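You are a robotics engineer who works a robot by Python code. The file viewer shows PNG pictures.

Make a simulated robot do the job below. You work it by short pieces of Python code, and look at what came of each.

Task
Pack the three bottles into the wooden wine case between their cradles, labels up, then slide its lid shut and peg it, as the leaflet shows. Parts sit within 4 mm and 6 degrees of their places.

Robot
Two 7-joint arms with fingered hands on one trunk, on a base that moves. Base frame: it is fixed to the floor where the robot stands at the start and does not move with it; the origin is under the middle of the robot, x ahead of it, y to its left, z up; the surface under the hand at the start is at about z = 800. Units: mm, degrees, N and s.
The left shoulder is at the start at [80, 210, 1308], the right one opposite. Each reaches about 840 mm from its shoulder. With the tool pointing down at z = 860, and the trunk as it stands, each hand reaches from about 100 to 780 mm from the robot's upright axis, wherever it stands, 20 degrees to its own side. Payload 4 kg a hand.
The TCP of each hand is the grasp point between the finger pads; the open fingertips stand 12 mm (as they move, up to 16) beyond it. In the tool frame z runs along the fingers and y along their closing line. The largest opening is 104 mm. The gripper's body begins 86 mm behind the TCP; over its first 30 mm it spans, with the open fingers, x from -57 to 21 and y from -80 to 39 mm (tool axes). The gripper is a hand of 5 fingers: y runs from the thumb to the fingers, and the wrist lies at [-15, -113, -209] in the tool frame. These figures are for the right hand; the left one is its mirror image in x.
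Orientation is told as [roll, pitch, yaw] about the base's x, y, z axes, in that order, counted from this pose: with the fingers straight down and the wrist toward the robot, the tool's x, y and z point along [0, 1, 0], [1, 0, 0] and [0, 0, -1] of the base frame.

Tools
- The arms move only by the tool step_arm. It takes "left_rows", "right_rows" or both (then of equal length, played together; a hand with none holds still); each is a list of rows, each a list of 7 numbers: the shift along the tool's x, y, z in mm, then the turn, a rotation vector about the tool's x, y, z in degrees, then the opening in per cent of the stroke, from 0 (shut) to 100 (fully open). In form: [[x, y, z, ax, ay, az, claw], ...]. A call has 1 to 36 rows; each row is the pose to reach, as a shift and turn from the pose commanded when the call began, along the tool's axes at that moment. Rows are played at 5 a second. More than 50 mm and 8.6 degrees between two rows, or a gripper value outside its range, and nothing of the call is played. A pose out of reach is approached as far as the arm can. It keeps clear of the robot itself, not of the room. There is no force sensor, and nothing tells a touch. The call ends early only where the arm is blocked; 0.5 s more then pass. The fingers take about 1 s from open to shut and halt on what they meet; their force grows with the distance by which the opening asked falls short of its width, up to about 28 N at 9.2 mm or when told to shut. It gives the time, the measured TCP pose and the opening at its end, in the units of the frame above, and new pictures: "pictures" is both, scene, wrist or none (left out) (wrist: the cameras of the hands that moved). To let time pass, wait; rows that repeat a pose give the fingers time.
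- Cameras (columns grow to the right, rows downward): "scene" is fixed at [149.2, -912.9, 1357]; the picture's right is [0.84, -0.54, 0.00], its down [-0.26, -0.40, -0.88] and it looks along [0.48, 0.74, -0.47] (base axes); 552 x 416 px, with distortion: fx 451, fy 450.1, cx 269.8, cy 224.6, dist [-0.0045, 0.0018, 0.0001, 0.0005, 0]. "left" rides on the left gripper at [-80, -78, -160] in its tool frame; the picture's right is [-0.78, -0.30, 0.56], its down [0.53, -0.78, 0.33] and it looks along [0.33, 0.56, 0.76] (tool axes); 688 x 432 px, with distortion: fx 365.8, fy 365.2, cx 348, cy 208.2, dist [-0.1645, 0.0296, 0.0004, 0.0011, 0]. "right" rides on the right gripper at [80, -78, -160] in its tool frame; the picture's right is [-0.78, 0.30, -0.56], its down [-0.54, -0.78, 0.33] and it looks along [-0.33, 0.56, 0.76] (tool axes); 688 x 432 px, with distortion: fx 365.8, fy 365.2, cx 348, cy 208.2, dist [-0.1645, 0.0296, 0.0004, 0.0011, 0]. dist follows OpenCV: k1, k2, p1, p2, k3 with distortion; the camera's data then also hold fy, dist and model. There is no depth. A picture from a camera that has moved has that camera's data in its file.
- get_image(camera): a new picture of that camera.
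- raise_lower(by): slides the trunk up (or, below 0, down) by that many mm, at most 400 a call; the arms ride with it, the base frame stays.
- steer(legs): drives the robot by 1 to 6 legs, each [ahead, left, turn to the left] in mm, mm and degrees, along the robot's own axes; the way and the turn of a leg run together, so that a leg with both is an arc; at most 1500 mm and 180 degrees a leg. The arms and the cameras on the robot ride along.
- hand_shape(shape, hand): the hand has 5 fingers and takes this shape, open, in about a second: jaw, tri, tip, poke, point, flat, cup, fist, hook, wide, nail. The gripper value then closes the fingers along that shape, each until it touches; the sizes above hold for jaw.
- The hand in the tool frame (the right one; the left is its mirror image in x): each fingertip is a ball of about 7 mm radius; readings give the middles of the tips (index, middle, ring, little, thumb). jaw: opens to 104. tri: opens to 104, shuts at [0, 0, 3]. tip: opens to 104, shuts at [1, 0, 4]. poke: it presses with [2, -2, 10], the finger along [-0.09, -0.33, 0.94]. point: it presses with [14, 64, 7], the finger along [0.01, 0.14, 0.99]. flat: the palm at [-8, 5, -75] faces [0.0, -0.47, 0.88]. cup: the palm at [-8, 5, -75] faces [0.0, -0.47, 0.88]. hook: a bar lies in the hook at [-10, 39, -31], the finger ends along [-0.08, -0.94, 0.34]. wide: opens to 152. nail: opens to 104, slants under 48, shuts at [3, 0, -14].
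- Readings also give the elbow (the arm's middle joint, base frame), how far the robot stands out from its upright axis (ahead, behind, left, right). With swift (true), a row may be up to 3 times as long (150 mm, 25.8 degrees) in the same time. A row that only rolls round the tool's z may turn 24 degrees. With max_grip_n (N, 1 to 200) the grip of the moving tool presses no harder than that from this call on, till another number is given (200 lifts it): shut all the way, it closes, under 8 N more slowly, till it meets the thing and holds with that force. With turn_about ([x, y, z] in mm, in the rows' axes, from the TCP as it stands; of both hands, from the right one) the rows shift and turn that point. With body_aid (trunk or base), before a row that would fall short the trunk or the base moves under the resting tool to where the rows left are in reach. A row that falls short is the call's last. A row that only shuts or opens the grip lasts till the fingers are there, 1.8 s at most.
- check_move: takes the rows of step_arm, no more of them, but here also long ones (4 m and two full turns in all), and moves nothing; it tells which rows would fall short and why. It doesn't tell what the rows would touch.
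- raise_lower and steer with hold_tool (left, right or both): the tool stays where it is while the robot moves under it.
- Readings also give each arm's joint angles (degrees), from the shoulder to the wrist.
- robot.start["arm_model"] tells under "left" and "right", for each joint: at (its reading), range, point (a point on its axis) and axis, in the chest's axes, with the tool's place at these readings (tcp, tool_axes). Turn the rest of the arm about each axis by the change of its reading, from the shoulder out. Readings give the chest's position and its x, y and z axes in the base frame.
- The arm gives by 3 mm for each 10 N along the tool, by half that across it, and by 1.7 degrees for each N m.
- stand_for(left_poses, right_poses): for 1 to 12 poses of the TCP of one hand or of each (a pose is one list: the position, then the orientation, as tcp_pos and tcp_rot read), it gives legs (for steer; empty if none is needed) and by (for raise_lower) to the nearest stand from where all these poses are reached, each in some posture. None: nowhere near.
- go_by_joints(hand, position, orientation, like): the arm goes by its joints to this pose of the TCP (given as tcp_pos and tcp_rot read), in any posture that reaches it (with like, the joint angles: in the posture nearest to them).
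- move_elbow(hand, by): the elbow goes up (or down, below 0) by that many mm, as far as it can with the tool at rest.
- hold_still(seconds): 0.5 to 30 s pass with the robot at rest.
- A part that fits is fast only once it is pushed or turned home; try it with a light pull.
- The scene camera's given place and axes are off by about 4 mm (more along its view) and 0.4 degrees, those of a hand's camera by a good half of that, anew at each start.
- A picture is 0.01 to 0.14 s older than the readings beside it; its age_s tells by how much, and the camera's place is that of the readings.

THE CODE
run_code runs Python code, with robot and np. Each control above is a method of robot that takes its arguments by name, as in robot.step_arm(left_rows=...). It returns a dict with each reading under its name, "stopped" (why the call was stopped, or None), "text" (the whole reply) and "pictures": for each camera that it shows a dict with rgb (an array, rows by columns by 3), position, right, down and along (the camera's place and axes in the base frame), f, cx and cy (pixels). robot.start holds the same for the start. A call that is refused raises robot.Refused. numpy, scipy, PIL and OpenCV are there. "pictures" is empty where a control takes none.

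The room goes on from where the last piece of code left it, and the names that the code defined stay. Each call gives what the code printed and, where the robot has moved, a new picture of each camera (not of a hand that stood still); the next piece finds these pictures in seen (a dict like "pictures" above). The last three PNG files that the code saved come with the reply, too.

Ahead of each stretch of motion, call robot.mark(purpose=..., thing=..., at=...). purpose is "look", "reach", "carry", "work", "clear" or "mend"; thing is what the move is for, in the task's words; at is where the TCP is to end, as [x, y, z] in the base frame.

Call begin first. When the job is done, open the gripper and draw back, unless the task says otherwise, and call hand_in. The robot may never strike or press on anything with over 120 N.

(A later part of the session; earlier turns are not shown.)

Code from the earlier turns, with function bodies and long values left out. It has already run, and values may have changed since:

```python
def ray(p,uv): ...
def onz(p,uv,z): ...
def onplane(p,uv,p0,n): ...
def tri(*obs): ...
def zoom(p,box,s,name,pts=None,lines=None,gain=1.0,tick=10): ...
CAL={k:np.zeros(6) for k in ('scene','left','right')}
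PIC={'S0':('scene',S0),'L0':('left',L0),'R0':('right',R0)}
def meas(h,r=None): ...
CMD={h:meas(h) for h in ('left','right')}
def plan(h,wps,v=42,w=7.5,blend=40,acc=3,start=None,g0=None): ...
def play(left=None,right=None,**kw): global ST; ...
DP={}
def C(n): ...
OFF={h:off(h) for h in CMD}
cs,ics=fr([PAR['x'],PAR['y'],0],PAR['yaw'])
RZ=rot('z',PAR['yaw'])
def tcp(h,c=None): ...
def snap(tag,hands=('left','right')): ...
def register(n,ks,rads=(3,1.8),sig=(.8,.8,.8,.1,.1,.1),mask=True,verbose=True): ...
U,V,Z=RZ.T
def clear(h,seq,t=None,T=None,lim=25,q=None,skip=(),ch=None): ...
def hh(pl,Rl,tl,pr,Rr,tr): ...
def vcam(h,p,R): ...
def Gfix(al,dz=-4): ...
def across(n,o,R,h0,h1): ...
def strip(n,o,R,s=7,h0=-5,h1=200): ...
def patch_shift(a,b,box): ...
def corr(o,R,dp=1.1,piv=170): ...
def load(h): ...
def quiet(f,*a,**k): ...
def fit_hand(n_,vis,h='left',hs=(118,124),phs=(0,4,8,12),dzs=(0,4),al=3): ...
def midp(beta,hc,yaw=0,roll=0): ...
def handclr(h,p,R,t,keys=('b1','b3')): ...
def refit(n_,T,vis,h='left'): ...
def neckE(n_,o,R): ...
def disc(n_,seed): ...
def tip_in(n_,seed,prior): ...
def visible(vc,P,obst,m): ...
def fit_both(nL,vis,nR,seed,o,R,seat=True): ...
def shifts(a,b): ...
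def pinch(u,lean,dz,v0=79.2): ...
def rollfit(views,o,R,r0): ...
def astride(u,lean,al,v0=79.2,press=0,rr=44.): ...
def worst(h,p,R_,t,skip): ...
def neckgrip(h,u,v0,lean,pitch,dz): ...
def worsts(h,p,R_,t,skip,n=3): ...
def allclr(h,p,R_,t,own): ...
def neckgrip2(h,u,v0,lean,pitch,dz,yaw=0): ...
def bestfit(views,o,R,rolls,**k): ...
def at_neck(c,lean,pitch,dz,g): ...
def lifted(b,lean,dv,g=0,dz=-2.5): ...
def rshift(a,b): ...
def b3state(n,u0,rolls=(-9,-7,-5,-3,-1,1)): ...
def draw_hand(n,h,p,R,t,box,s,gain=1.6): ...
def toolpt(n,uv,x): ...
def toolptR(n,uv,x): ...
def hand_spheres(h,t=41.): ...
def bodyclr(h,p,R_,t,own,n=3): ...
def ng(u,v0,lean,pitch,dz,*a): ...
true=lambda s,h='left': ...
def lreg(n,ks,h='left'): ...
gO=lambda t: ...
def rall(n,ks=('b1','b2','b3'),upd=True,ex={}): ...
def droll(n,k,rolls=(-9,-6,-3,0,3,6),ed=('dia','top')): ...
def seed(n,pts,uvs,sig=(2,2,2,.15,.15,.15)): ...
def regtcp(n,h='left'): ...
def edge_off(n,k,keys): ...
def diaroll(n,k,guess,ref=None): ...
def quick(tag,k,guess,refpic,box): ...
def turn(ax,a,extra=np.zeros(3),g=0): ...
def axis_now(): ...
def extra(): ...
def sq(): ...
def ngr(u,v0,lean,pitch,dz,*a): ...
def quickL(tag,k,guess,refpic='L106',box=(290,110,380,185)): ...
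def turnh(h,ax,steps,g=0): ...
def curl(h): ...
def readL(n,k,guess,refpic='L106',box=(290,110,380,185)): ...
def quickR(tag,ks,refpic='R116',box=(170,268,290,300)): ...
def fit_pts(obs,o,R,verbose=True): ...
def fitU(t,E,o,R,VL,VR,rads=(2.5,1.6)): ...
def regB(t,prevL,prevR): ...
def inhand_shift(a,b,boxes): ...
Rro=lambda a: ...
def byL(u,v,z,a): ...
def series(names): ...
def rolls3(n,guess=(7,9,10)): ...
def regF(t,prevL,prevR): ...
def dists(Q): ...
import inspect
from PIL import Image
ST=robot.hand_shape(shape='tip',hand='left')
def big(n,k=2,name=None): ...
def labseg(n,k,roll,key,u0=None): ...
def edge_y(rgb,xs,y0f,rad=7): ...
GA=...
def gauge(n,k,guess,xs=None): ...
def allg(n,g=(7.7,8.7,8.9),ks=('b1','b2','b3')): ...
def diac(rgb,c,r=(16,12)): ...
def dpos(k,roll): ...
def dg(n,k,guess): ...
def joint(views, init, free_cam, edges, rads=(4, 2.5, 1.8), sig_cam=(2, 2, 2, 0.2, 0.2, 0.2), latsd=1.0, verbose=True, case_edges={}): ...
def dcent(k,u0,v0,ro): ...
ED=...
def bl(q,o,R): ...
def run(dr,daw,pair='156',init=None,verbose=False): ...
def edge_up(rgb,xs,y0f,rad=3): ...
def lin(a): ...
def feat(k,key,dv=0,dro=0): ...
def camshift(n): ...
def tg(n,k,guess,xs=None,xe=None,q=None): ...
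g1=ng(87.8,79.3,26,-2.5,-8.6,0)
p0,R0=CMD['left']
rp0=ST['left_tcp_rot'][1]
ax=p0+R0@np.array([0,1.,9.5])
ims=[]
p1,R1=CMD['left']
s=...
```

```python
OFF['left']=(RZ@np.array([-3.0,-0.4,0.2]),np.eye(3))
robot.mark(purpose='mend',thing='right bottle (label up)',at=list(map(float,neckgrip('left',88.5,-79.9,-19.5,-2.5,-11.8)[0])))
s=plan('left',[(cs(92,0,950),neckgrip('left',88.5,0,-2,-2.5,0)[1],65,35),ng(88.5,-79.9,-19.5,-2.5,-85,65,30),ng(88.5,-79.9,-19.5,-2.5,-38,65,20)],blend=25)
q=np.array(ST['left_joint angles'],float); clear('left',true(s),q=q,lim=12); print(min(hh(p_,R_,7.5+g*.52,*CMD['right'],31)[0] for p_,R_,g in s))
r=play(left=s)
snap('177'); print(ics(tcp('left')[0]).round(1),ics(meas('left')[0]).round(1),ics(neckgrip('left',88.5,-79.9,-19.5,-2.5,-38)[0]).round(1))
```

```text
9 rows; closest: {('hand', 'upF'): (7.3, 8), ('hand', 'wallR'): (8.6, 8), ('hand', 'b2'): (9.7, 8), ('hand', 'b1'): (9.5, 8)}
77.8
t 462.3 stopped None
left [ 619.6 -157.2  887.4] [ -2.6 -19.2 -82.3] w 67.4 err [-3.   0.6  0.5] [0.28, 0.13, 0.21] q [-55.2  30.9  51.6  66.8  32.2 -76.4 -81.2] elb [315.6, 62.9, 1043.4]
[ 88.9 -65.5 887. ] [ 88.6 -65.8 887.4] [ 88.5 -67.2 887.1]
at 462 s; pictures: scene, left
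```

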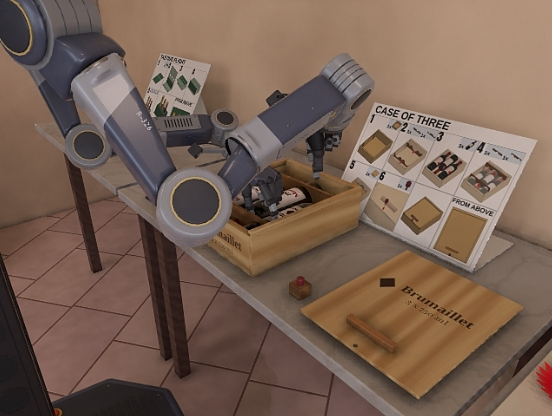

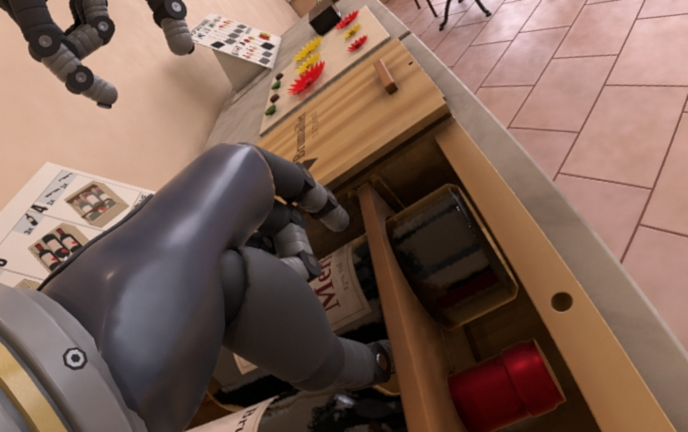

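```python
robot.mark(purpose='work',thing='right bottle (label up)',at=list(map(float,neckgrip('left',88.5,-79.3,-28,-2.5,-12)[0])))
s=plan('left',[ng(88.5,-79.9,-19.5,-2.5,-22,65,12),ng(88.5,-79.9,-19.5,-2.5,-11.3,65,8)],v=12,blend=10)
p0,R0,_=s[-1]; P0=(p0.copy(),R0.copy()); ax=p0+R0@np.array([0,.7,11.5])
keep=CMD['left']; CMD['left']=P0; s2=turnh('left',ax,((1.3,(0,.1,.9)),(3.8,(0,.4,1.4)),(6.5,(0,.7,1.6)),(8.5,(0,.9,1.6)))); CMD['left']=keep
r=play(left=s+[(p0,R0,0)]*5+s2); curl('left')
snap('178',('right',)); print(dg('R178','b1',0)); allg('R178',(0,3,2),ks=('b2',))
```

```text
t 465.7 stopped None
left [ 620.7 -162.3  863.9] [ -2.4 -27.2 -82.6] w 56.9 err [-2.8  1.9  1.3] [0.8, 0.02, -0.01] q [-52.9  29.6  54.1  58.8  42.4 -73.1 -92.8] elb [318.8, 70.5, 1040.3]
tips [-0.3, 40.1, 4.3] [0.4, -38.2, 2.3] curl -59.4
(0.8, 235, -0.52)
R178 {'b2': (3.9, 0.18)} ref -0.52
at 466 s; pictures: scene, left
```

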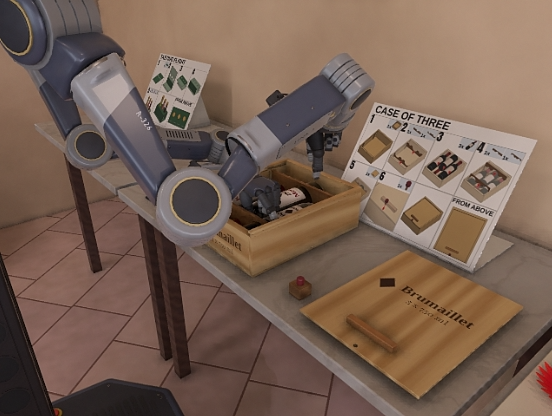

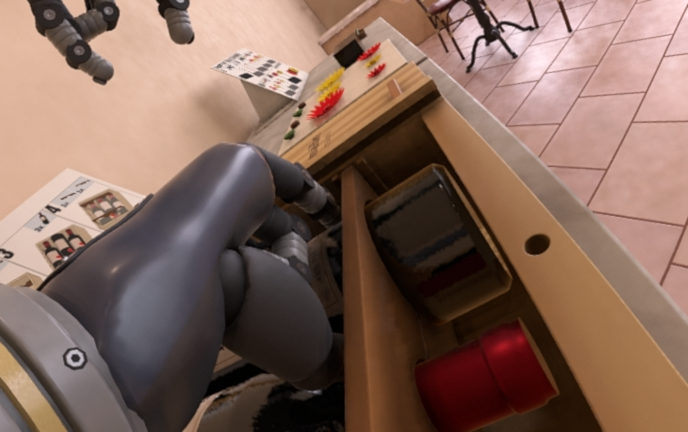

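```python
keep=CMD['left']; CMD['left']=P0
s=turnh('left',ax,((9.6,(0,.9,1.2)),)); CMD['left']=keep
p1,R1,_=s[0]; p2=p1-V*1.6
robot.mark(purpose='clear',thing='right bottle (label up)',at=list(map(float,cs(80,-20,960))))
s=s+[(p1,R1,0),(p1,R1,66),(p2,R1,66),(p2,R1,66)]+plan('left',[ng(88.5,-81,-27,-2.5,-22,66,9),ng(88.5,-81,-25,-2.5,-45,66,18),ng(88.5,-80,-22,-2.5,-85,66,30),(cs(80,-20,960),neckgrip('left',88.5,0,-5,-2.5,0)[1],66,30)],v=14,blend=10,start=(p2,R1),g0=66)
r=play(left=s)
snap('179'); print(tg('R179','b2',3),'|',tg('R179','b1',0),dg('R179','b1',0)); allg('R179',(0,3,2),ks=('b2','b3'))
big('R179')
```

```text
t 469.8 stopped None
left [ 603.5 -113.6  961.3] [ -2.5  -5.1 -82.5] w 67.1 err [-1.6 -0.7  1.3] [-0.1, -0.01, 0.05] q [-54.5  33.7  43.7  83.5  17.2 -94.5 -65. ] elb [330.6, 56.0, 1052.0]
roll 4.8 v -0.4 | if centred 4.9 | cam -0.19 | roll -1.8 v -80.0 | if centred -1.9 | cam -0.06 (-1.6, 237, -0.48)
R179 {'b2': (4.5, 0.11), 'b3': (2.7, 0.05)} ref -0.48
at 470 s; pictures: scene, left, R179.png
```

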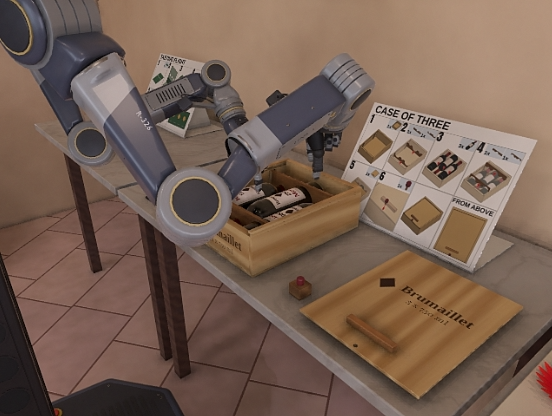

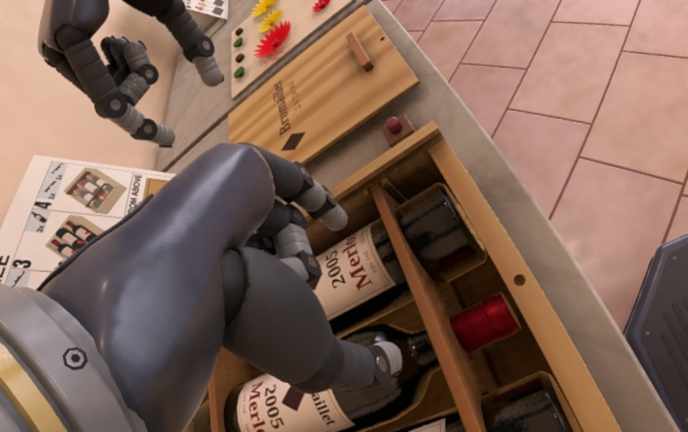

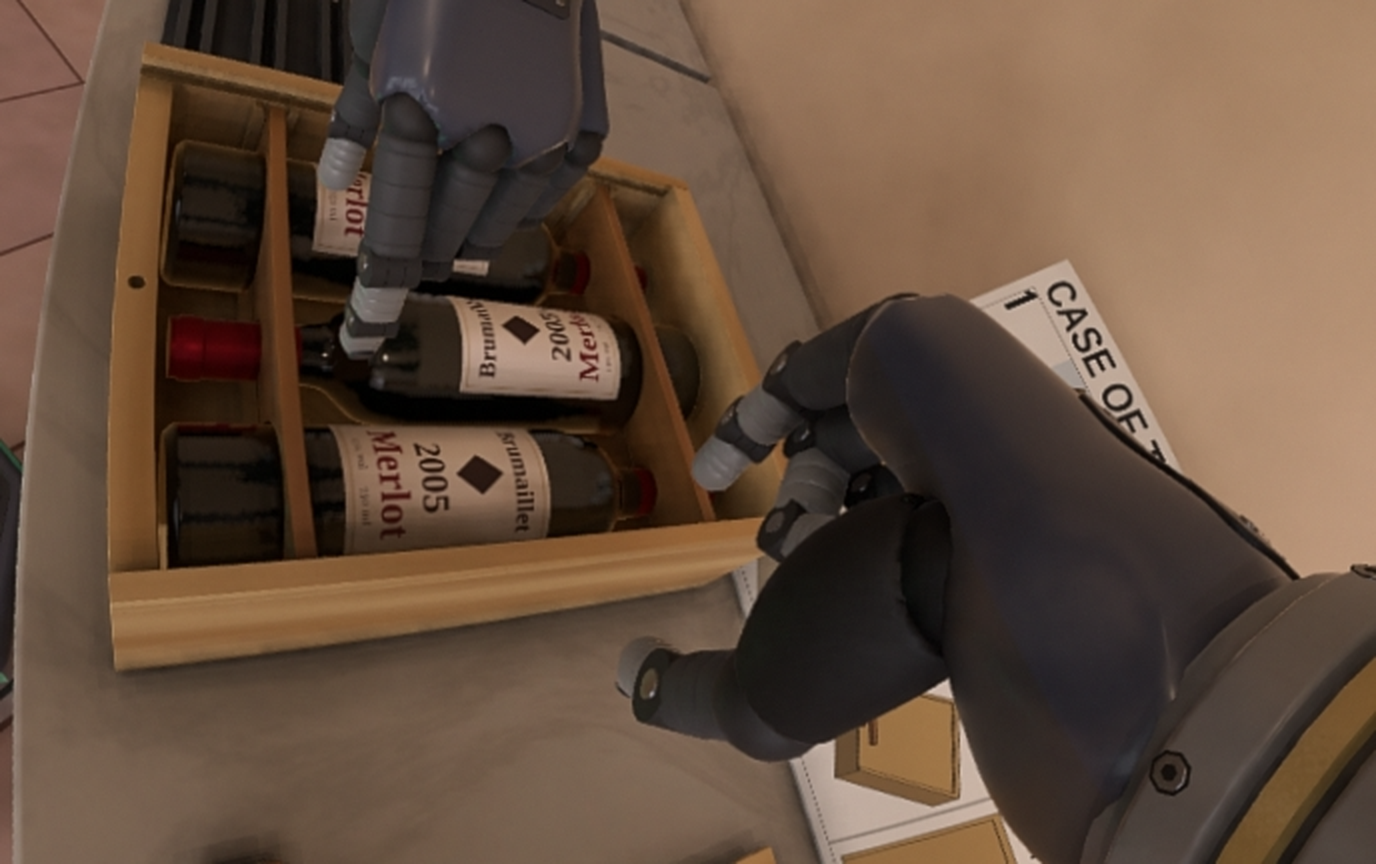

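```python
OFF['left']=(np.array([-1.9,0.8,0.3]),np.eye(3))
robot.mark(purpose='mend',thing='middle bottle (label up)',at=list(map(float,neckgrip('left',248,-.5,-1,19,-10.5)[0])))
s=plan('left',[ng(200,-6,-2,12,-108,75,40),ng(248,-.5,-1,19,-88,75,40),ng(248,-.5,-1,19,-30,75,20),ng(248,-.5,-1,19,-10.5,75,8)],blend=20)
q=np.array(ST['left_joint angles'],float); clear('left',true(s),q=q,lim=12)
r=play(left=s); curl('left')
snap('180'); print(tg('R180','b2',4.5)); print(ics(tcp('left')[0]).round(1),ics(meas('left')[0]).round(1),ics(neckgrip('left',248,-.5,-1,19,-10.5)[0]).round(1))
allg('R180',(0,4,2),ks=('b2','b3')); print(dg('R180','b1',-2))
```

```text
11 rows; closest: {('hand', 'b2'): (1.8, 10), ('hand', 'b1'): (7.7, 10), ('hand', 'b3'): (5.6, 10), ('hand', 'upB'): (7.2, 10)}
t 472.4 stopped None
left [769.3 -70.8 863.4] [ 18.9  -0.9 -82.6] w 76.4 err [-1.8  1.6  1.9] [0.09, 0.11, -0.06] q [-35.3  42.5  38.8  48.4  11.7 -61.3 -92.8] elb [398.1, 69.2, 1072.8]
tips [1.6, 46.2, 4.3] [-0.2, -47.9, 2.9] curl -47.6
roll 5.1 v -0.4 | if centred 5.2 | cam -0.18
[248.7  -0.5 861. ] [248.2   0.4 863.4] [248.   -0.3 861.8]
R180 {'b2': (4.7, 0.14), 'b3': (2.9, 0.03)} ref -0.52
(-1.6, 237, -0.52)
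at 473 s; pictures: scene, left
```

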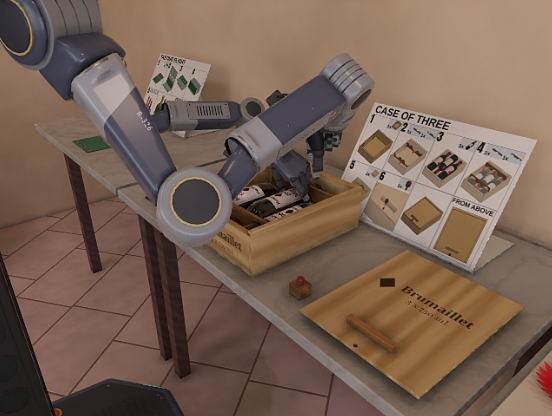

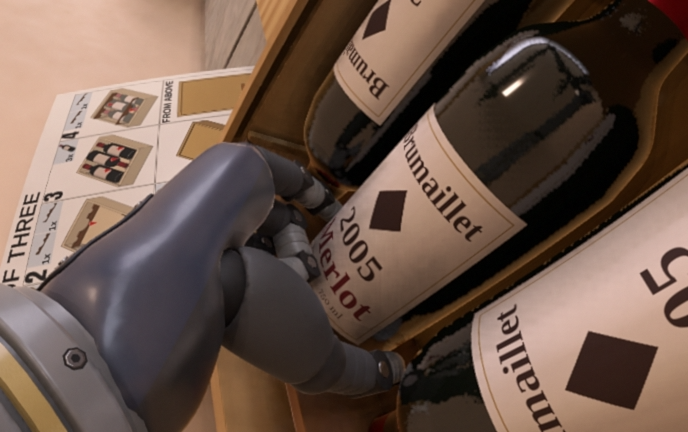

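```python
robot.mark(purpose='work',thing='middle bottle (label up)',at=list(map(float,neckgrip('left',248,-1.5,5,19,-10.5)[0])))
p0,R0=CMD['left']; P0=(p0.copy(),R0.copy()); ax=cs(248,-.5,851.3)-OFF['left'][0]+np.array([0,0,1.])
r=play(left=[(p0,R0,0)]*4+turnh('left',ax,((-1.8,(0,-.2,.6)),(-4.6,(0,-.6,1.1)),(-6.5,(0,-.8,.9)))),max_grip_n=18); curl('left')
snap('181',('right',)); print(tg('R181','b2',-1))
```

```text
t 474.9 stopped None
left [770.2 -74.6 863.2] [ 18.7   5.5 -82.8] w 61.6 err [-1.1 -0.4  0.8] [-0.04, 0.3, -0.23] q [-35.7  44.8  35.6  46.    4.2 -61.7 -87.3] elb [407.3, 62.6, 1080.7]
tips [1.0, 40.4, 4.1] [0.2, -39.0, 3.0] curl -58.8
roll -0.8 v -1.5 | if centred -2.3 | cam -0.40
at 475 s; pictures: scene, left
```

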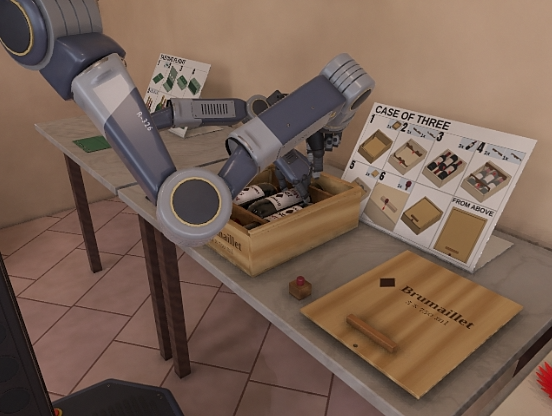

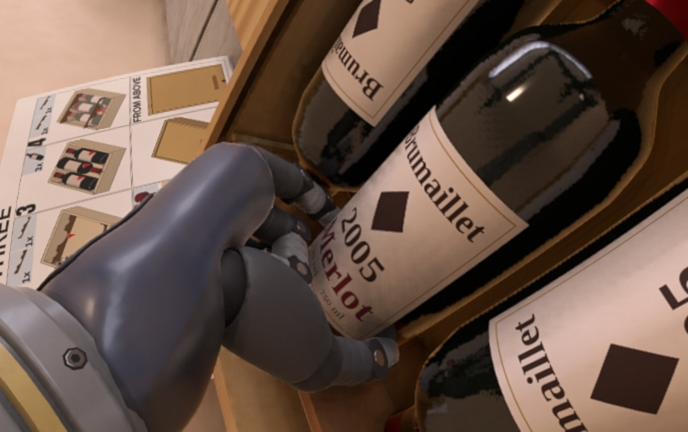

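```python
p1,R1=CMD['left']
robot.mark(purpose='clear',thing='middle bottle (label up)',at=list(map(float,neckgrip('left',246,-1,3,19,-66)[0])))
s=[(p1,R1,76),(p1,R1,76),(p1,R1,76)]+plan('left',[ng(248,-1.3,5.3,19,-25,76,9),ng(246,-1,3,19,-66,76,20)],v=14,blend=10,start=(p1,R1),g0=76)
r=play(left=s)
snap('182'); print(tg('R182','b2',0),'|',tg('R182','b1',-2)); allg('R182',(0,1,3),ks=('b2','b3'))
big('L182'); big('R182')
```

```text
t 478.6 stopped None
left [767.6 -77.  917.2] [ 18.9   3.6 -82.8] w 77.7 err [-2.  -0.3  0.3] [0.58, 0.18, -0.25] q [-38.2  45.8  36.9  55.6   3.9 -70.2 -85.3] elb [402.5, 52.7, 1085.0]
roll -0.6 v -2.1 | if centred -3.1 | cam -0.73 | roll -3.2 v -80.1 | if centred -3.4 | cam -0.46
R182 {'b2': (-2.6, 0.2), 'b3': (3.8, 0.03)} ref -0.69
at 479 s; pictures: scene, left, L182.png, R182.png
```

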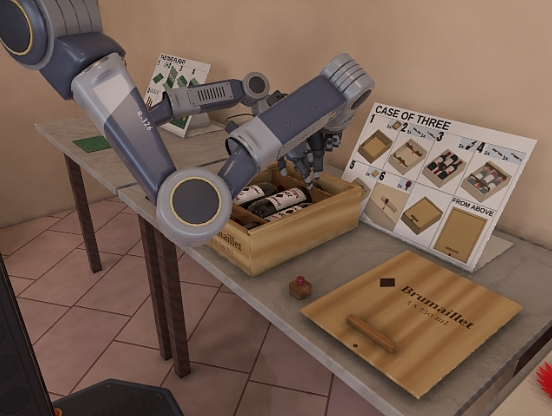

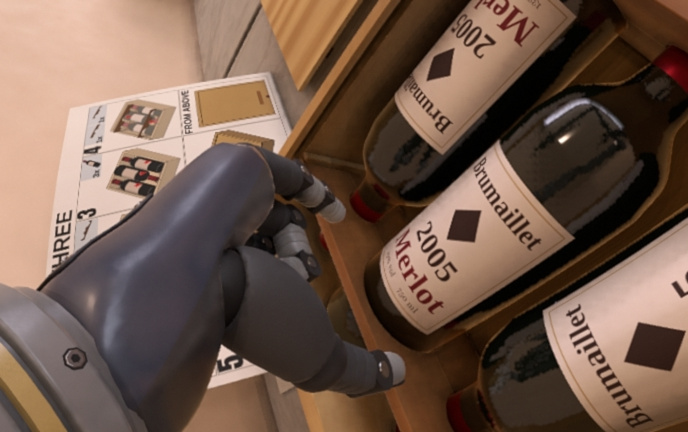

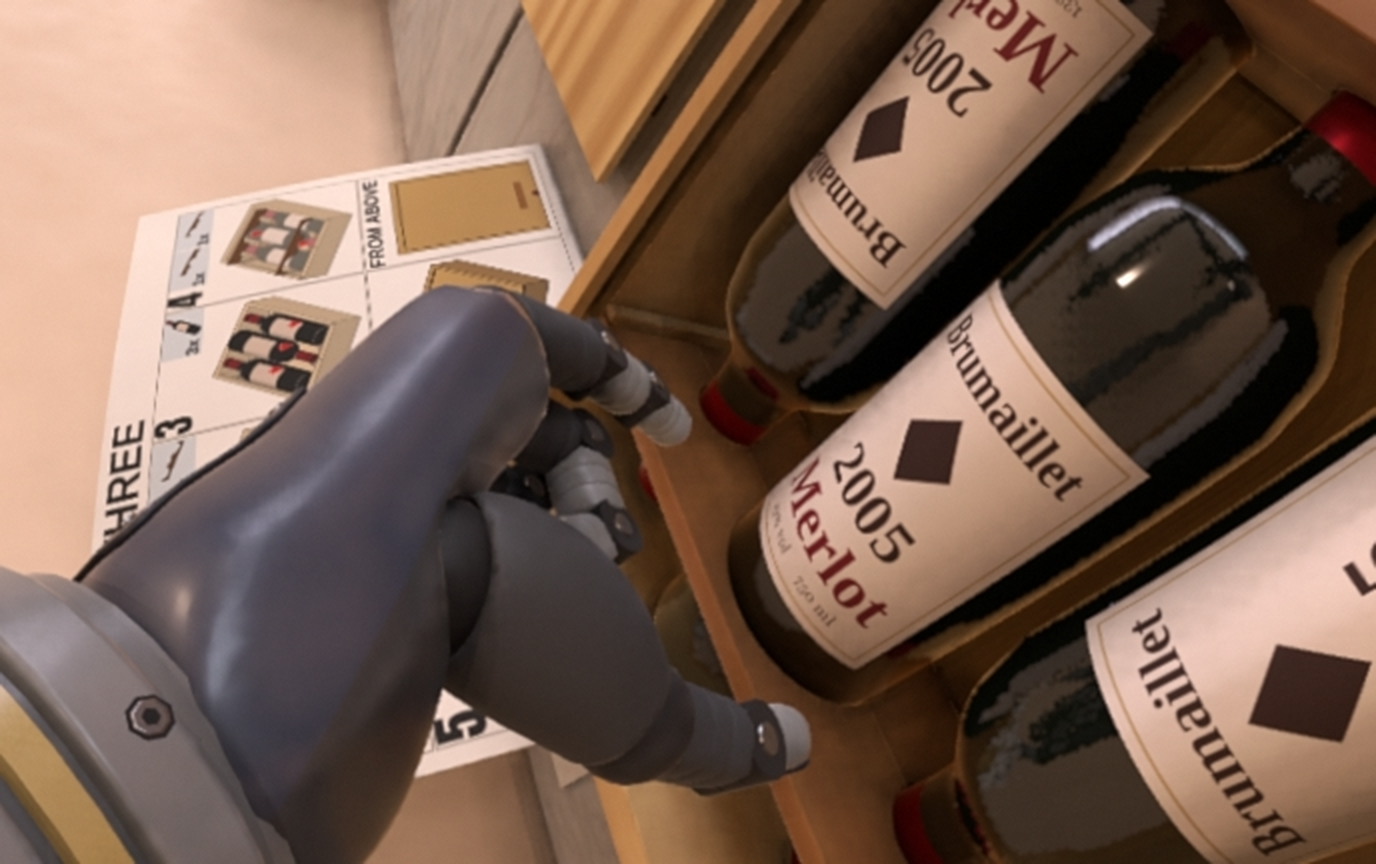

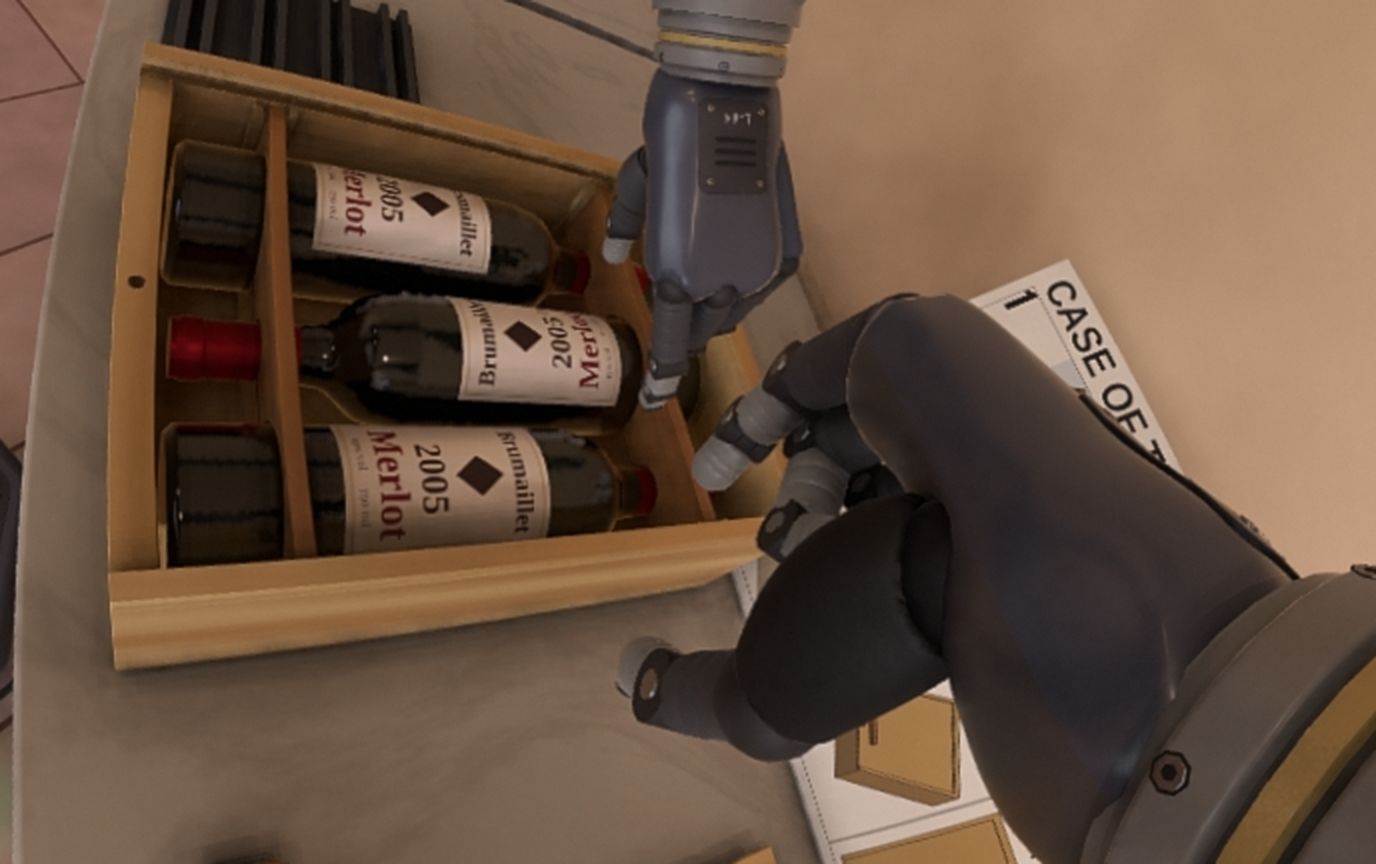

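```python
pts=[dcent('b1',24,-80.2,-3),dcent('b2',317.5,-1.5,-1.5),dcent('b3',24,80.3,2.5)]
seed('L182',pts,[(440.5,64.5),(464.3,226),(654.7,346.5)],sig=(3,3,3,.15,.15,.15))
DP['R182']=DP['R153'].copy(); register('R182',[('oL',0,.6),('oR',0,.8),('iR',0.02,.8),'fo','fi'],rads=(3,1.8),mask=False)
ED0=dict(ED); ED[('R156','b1')]=['dia','top','bot','bodyMid-1']; ED[('L156','b3')]=['dia','top','side+1']
P,Q=run(.35,.3,'182',{'b1':(24,-80.2,-3),'b2':(317.5,-1.3,-1.5),'b3':(24,80.3,2.5)},verbose=True)
```

```text
L182 seed [ 0.7 -2.3 -0.3  0.1 -0.1 -0. ]
R182 [-0.75, -0.51, -0.16, 0.01, 0.03, -0.06] [('oL', 48, 0.0), ('oR', 60, 0.0), ('iR', 60, -0.0), ('fo', 59, -0.1), ('fi', 58, 0.2)]
b1 u 24.8 v -80.2 z 850.7 roll -3.1 (sd 0.3)
b2 u 318.7 v -1.1 z 851.0 roll -1.2 (sd 0.2)
b3 u 24.7 v 80.1 z 851.9 roll 2.6 (sd 0.3)
cam [ 0.9  0.2 -0.2  0.2  0.4 -0.1  1.4 -0.1 -0.9  0.   0.   0. ]
[('L182 b1 dia', 24, -0.0, 0.3), ('L182 b1 top', 18, 0.1, 0.1), ('L182 b1 side-1', 48, 0.1, 0.2), ('L182 b1 bodyMid+1', 27, -0.1, 0.1), ('L182 b2 dia', 28, 0.0, 0.6), ('L182 b2 top', 28, 0.0, 0.1), ('L182 b2 bot', 22, 0.2, 0.1), ('L182 b2 side+1', 44, 0.0, 0.1), ('L182 b2 bodyMid-1', 36, 0.3, 0.1), ('L182 b3 dia', 42, 0.1, 0.3), ('L182 b3 top', 29, 0.1, 0.1), ('L182 b3 side+1', 42, 0.3, 0.3), ('R182 b1 dia', 14, 0.1, 0.3), ('R182 b1 top', 21, 0.1, 0.1), ('R182 b1 bot', 21, 0.0, 0.1), ('R182 b1 bodyMid-1', 21, -0.0, 0.1), ('R182 b2 dia', 10, 0.0, 0.3), ('R182 b2 top', 19, 0.2, 0.1), ('R182 b2 bot', 20, -0.0, 0.1), ('R182 b2 side-1', 19, 0.2, 0.1), ('R182 b2 bodyMid+1', 17, -0.4, 0.2), ('R182 b3 dia', 10, -0.0, 0.2), ('R182 b3 top', 18, -0.0, 0.1), ('R182 b3 bot', 17, 0.1, 0.1), ('R182 b3 side+1', 22, -0.1, 0.1), ('R182 b3 bodyMid-1', 20, 0.0, 0.2)]
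at 479 s; pictures: none, as the robot has not moved
```

```python
snap('183',('scene',))
zoom(PIC['S183'][1],(280,230,540,410),5,'z.png',gain=1.2)
zoom(PIC['L179'][1],(215,0,460,190),5,'z2.png',gain=1.2)
zoom(PIC['S183'][1],(205,180,300,285),10,'z3.png',gain=1.5)
print([k for k in PIC if k[0]=='S'][-20:])
print(CAL)
```

```text
['S0', 'S1', 'S2', 'S31', 'S76', 'S83', 'S142', 'S183']
{'scene': array([ 0.4,  2.8,  3.7,  0.4,  0. , -0.2]), 'left': array([ 0. , -0.3,  2.6, -0.1,  0.1, -0.1]), 'right': array([-2. , -2.3, -2.8,  0.2, -0. , -0. ])}
at 479 s; pictures: z.png, z2.png, z3.png
```

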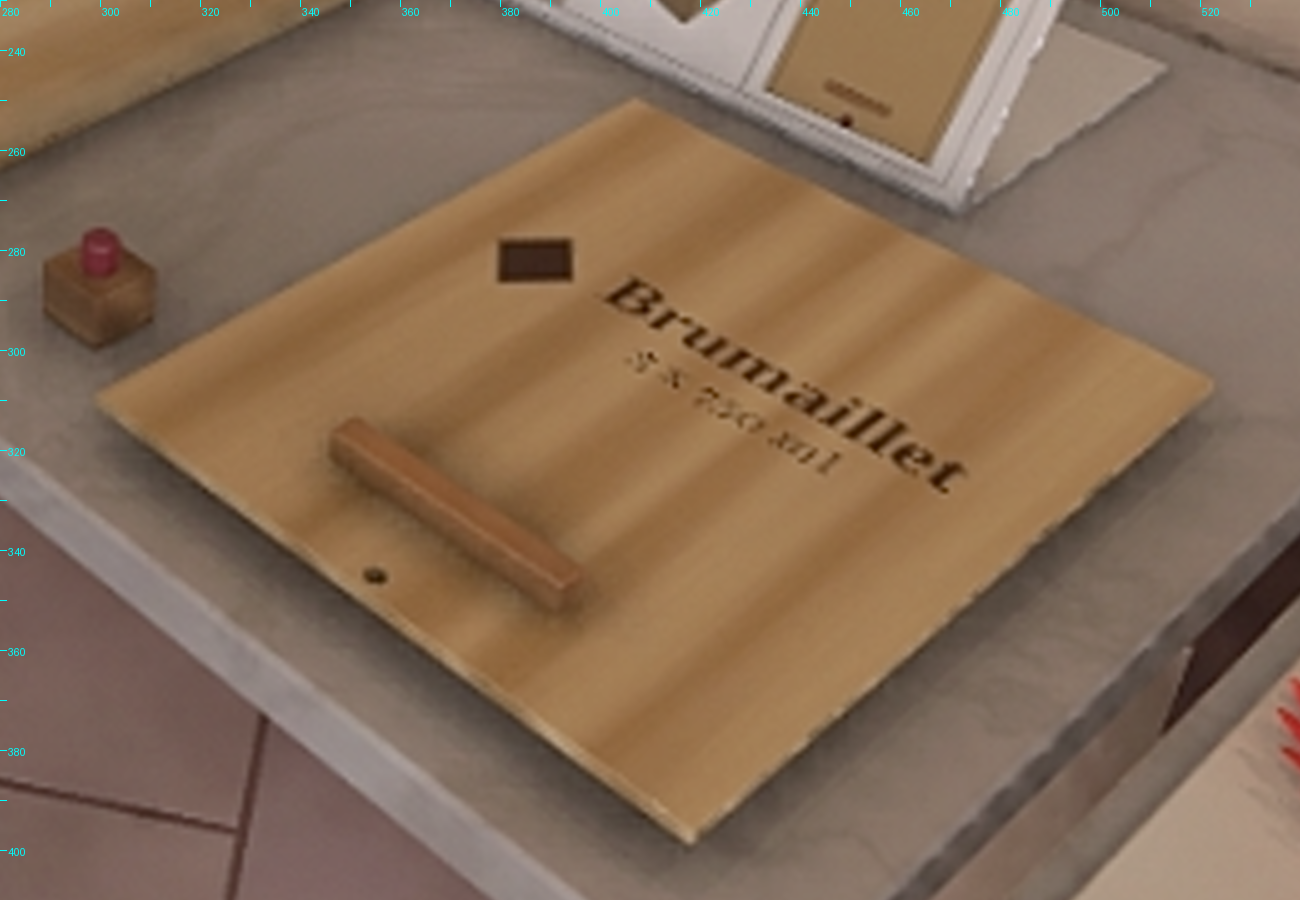

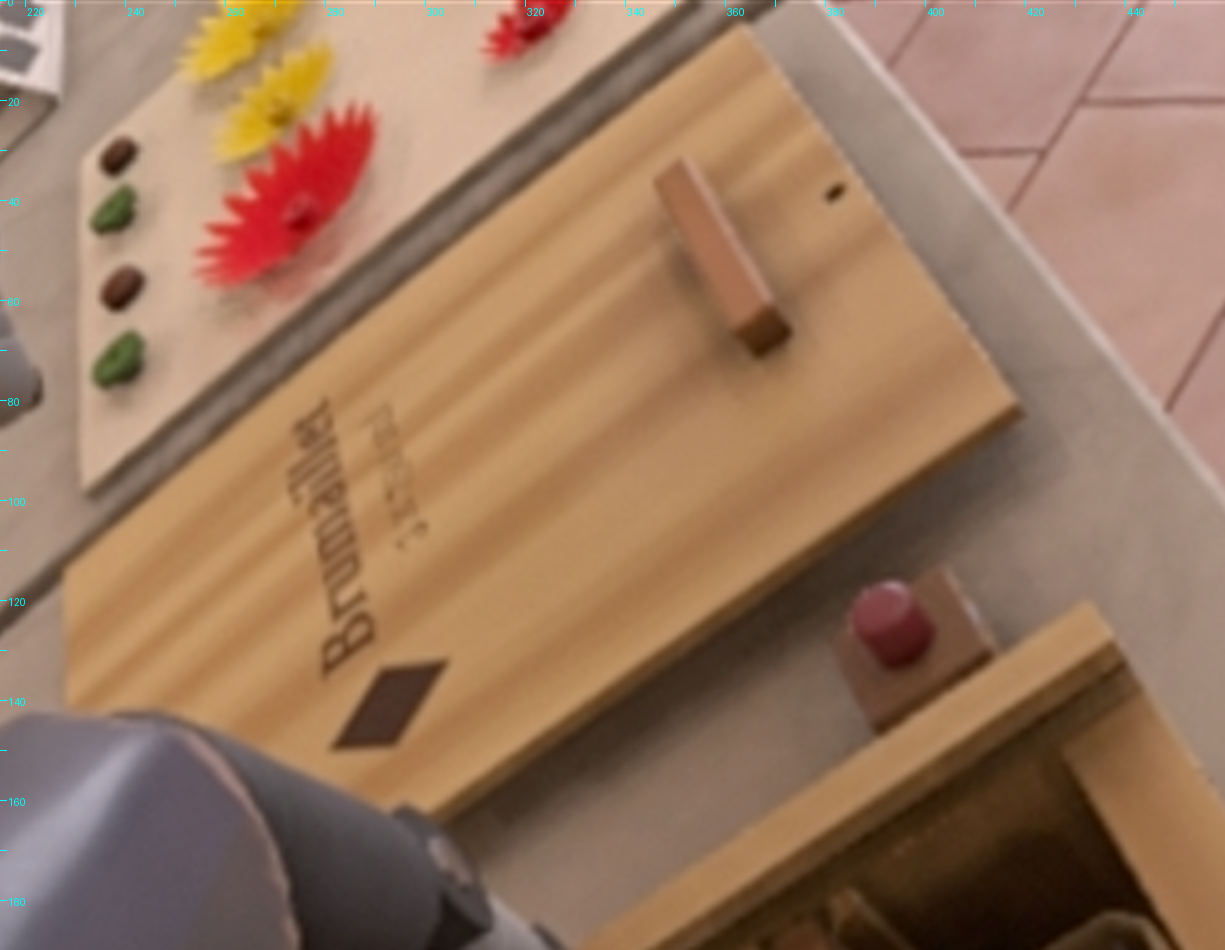

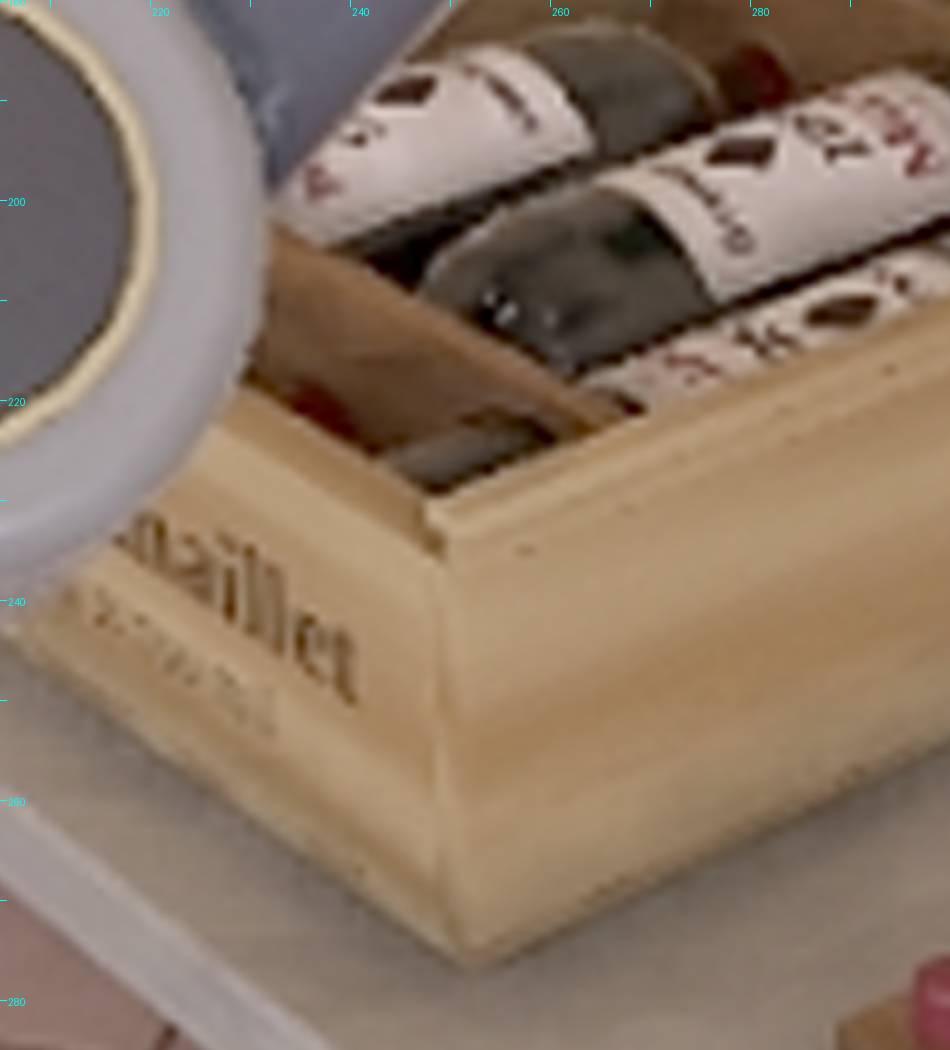

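```python
def crop(n,box,s,g=.7):
    x0,y0,x1,y1=box; a=PIC[n][1]['rgb'][y0:y1,x0:x1].astype(np.float32); a=np.clip(255*(a/255)**g,0,255).astype(np.uint8)
    return np.array(Image.fromarray(a).resize(((x1-x0)*s,(y1-y0)*s),Image.BICUBIC))
zoom(PIC['L157'][1],(425,105,485,165),16,'z.png',gain=1.5,tick=5)
zoom(PIC['L158'][1],(400,60,460,120),16,'z2.png',gain=1.5,tick=5)
zoom(PIC['R182'][1],(55,10,135,70),12,'z3.png',gain=1.5,tick=5)
print([k for k in PIC if k[0]!='S'][:40])
```

```text
['L0', 'R0', 'L1', 'R1', 'L2', 'R2', 'L3', 'L4', 'R4', 'L5', 'R5', 'L6', 'L7', 'R7', 'L8', 'R8', 'L9', 'R9', 'L10', 'R10', 'L11', 'R11', 'L12', 'R12', 'L13', 'R13', 'L14', 'R14', 'L15', 'R15', 'L16', 'R16', 'L17', 'L18', 'R18', 'L19', 'L20', 'L21', 'R21', 'L22']
at 479 s; pictures: z.png, z2.png, z3.png
```

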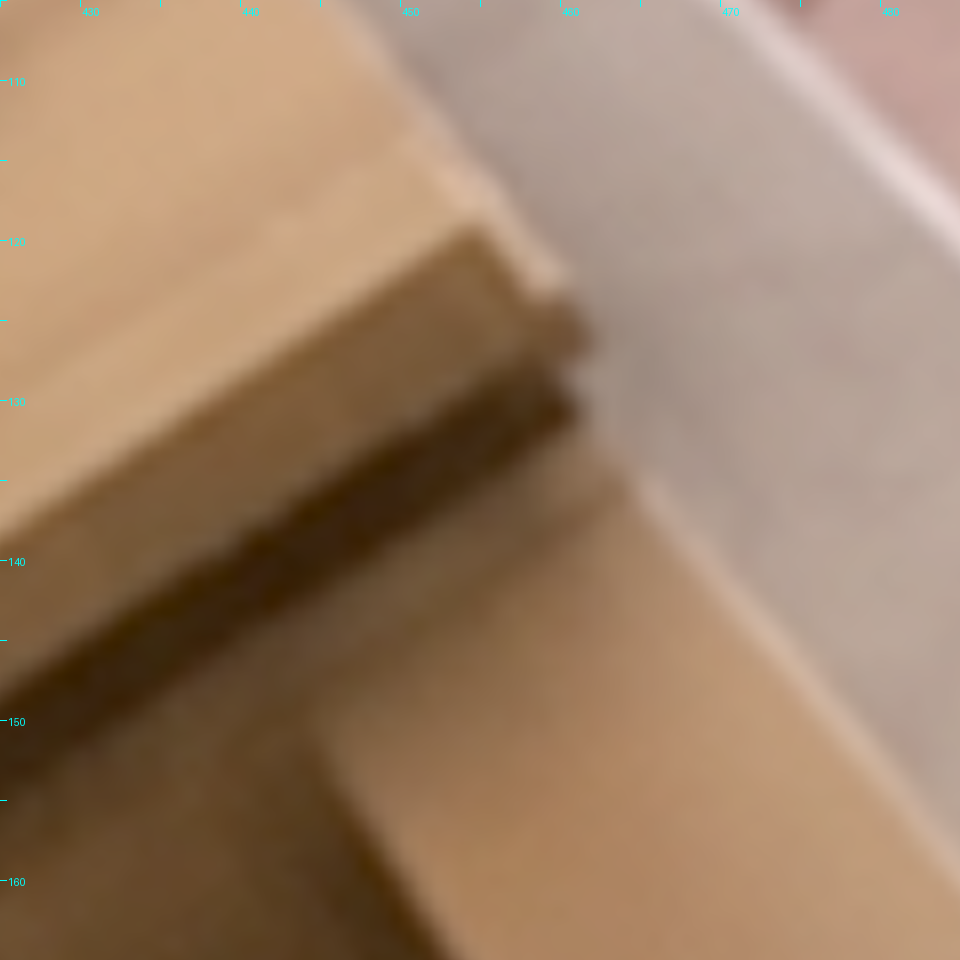

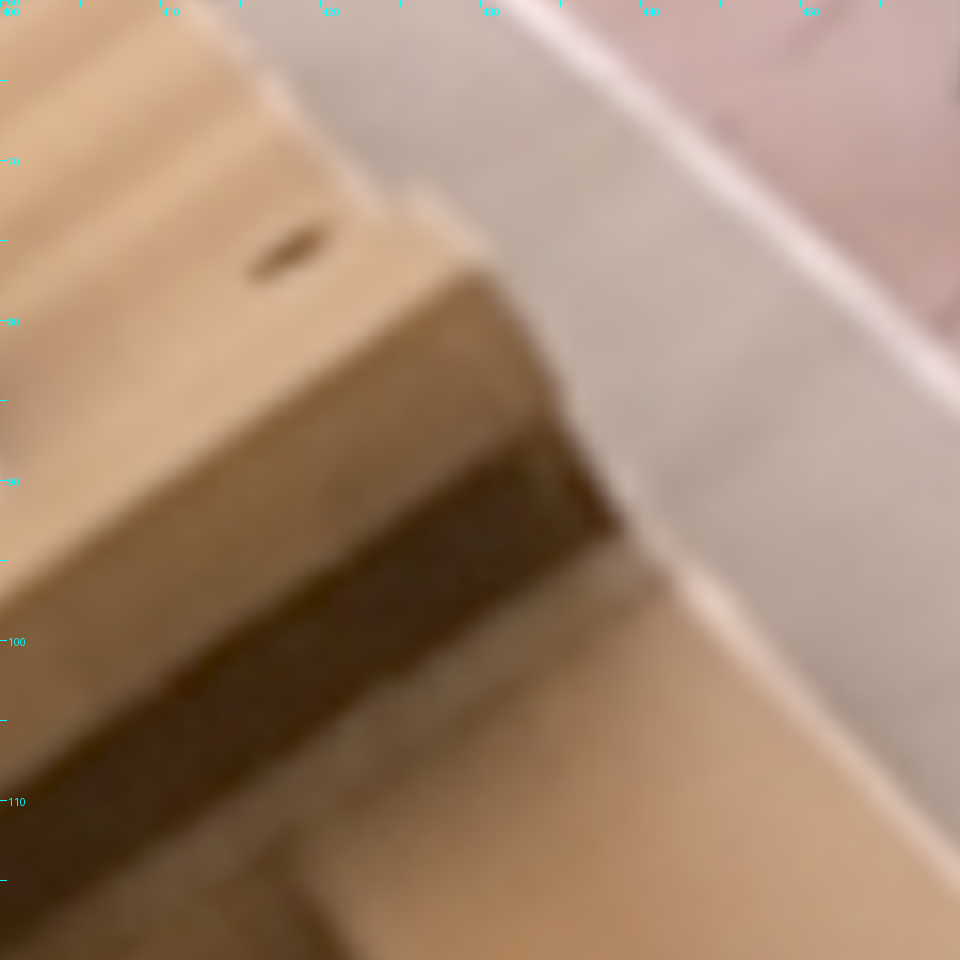

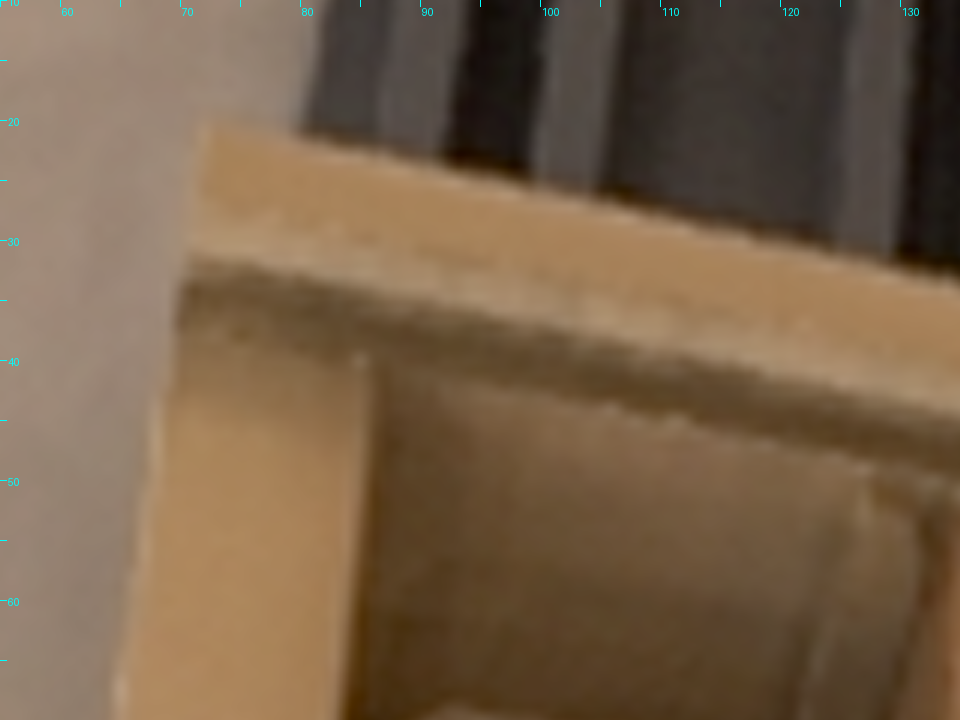

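```python
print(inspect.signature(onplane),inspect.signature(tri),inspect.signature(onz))
n='L158'
seed(n,[cs(7.86,0,898.4),cs(0,-123.1,911.6),cs(15.7,-123.1,898.4)],[(542,252),(429.7,77),(418,112)],sig=(1.5,1.5,1.5,.15,.15,.15))
q=C(n)
def hit(q,uv,p0,nrm):
    d=ray(q,np.array(uv,float)); d=np.array(d).reshape(-1)[-3:]; o=q['position']; return o+d*((p0-o)@nrm)/(d@nrm)
print('cam',ics(q['position']).round(1))
for uv in ((429.7,77),(434.3,85.7),(442,95.5)): print(ics(hit(q,uv,cs(0,-123.1,0),V)).round(1), ics(hit(q,uv,cs(0,0,0),U)).round(1))
print('groove back',ics(hit(q,(438.7,92.7),cs(0,0,898.4),Z)).round(1), 'outer top',ics(hit(q,(426,71.5),cs(0,0,911.6),Z)).round(1))
n='L157'; q=C(n); print('cam',ics(q['position']).round(1))
for uv in ((454.7,119.2),(458.5,126.5),(464.3,135)): print(ics(hit(q,uv,cs(0,-123.1,0),V)).round(1))
print('groove back',ics(hit(q,(461,131),cs(0,0,898.4),Z)).round(1))
# front upper cradle's top corners at the right wall
for uv in ((373,197.5),(383,191.5)): print('cradle top',ics(hit(q,uv,cs(0,-121.9,0),V)).round(1))
```

```text
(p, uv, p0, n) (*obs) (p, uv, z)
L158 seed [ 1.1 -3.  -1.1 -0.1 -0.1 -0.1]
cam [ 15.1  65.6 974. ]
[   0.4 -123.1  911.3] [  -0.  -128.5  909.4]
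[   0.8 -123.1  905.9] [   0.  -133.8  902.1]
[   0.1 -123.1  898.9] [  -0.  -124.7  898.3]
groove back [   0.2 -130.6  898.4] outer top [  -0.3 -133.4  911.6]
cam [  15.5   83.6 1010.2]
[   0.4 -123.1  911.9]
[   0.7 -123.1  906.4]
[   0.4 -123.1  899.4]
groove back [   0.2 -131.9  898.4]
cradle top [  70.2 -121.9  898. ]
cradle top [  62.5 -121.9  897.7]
at 479 s; pictures: none, as the robot has not moved
```

```python
n='L179'
seed(n,[cs(7.86,0,898.4),cs(0,-133,911.6),cs(15.7,-123.1,898.4)],[(519.3,280),(432.8,120.3),(427,150)],sig=(1.5,1.5,1.5,.15,.15,.15))
register(n,[('fo',0.05,.98),('fi',0.05,.98),('oR',0.01,.3)],rads=(2.5,1.6),mask=False,sig=(1.5,1.5,1.5,.15,.15,.15))
DP['S183']=np.zeros(6)
obsS={'FL':(299,309.3),'BL':(407.2,249.6),'BR':(523,306.4),'FR':(418,396.6),'hole':(355,345),'dia':(387,282),'hBLt':(351,313.3),'hFLt':(346,316.6),'hBRt':(397,344.6),'hFRt':(392,348.2)}
obsL={'FL':(418.6,80.3),'BR':(227.3,114.2),'FR':(362.6,5.4),'hole':(382,38.3),'dia':(293,141),'hBLt':(361.4,66.5),'hFLt':(369,60.6),'hBRt':(345.6,36),'hFRt':(351.6,31.3)}
for k in obsL:
    try: print(k,tri((C('S183'),obsS[k]),(C('L179'),obsL[k])))
    except Exception as e: print(k,e)
```

```text
L179 seed [ 0.4 -1.4 -1.  -0.1 -0.   0. ]
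L179 [1.39, -1.45, 1.08, -0.03, 0.04, 0.05] [('fo', 59, -0.2), ('fi', 45, 0.2), ('oR', 31, 0.0)]
FL (array([ 546.1, -394.7,  822.6]), [0.2, 0.2])
BR (array([ 895.1, -613.2,  823.1]), [0.1, 0.1])
FR (array([ 574.9, -646.9,  822.6]), [0.5, 0.5])
hole (array([ 567.6, -520.1,  824. ]), [0.6, 0.6])
dia (array([ 739.9, -423.5,  823.9]), [0.9, 0.9])
hBLt (array([ 605.8, -466.7,  836.2]), [0.2, 0.2])
hFLt (array([ 592.9, -468.6,  836.2]), [0.0, 0.0])
hBRt (array([ 615.7, -565. ,  835.9]), [0.3, 0.3])
hFRt (array([ 603.7, -566.2,  835.8]), [0.2, 0.2])
at 479 s; pictures: none, as the robot has not moved
```

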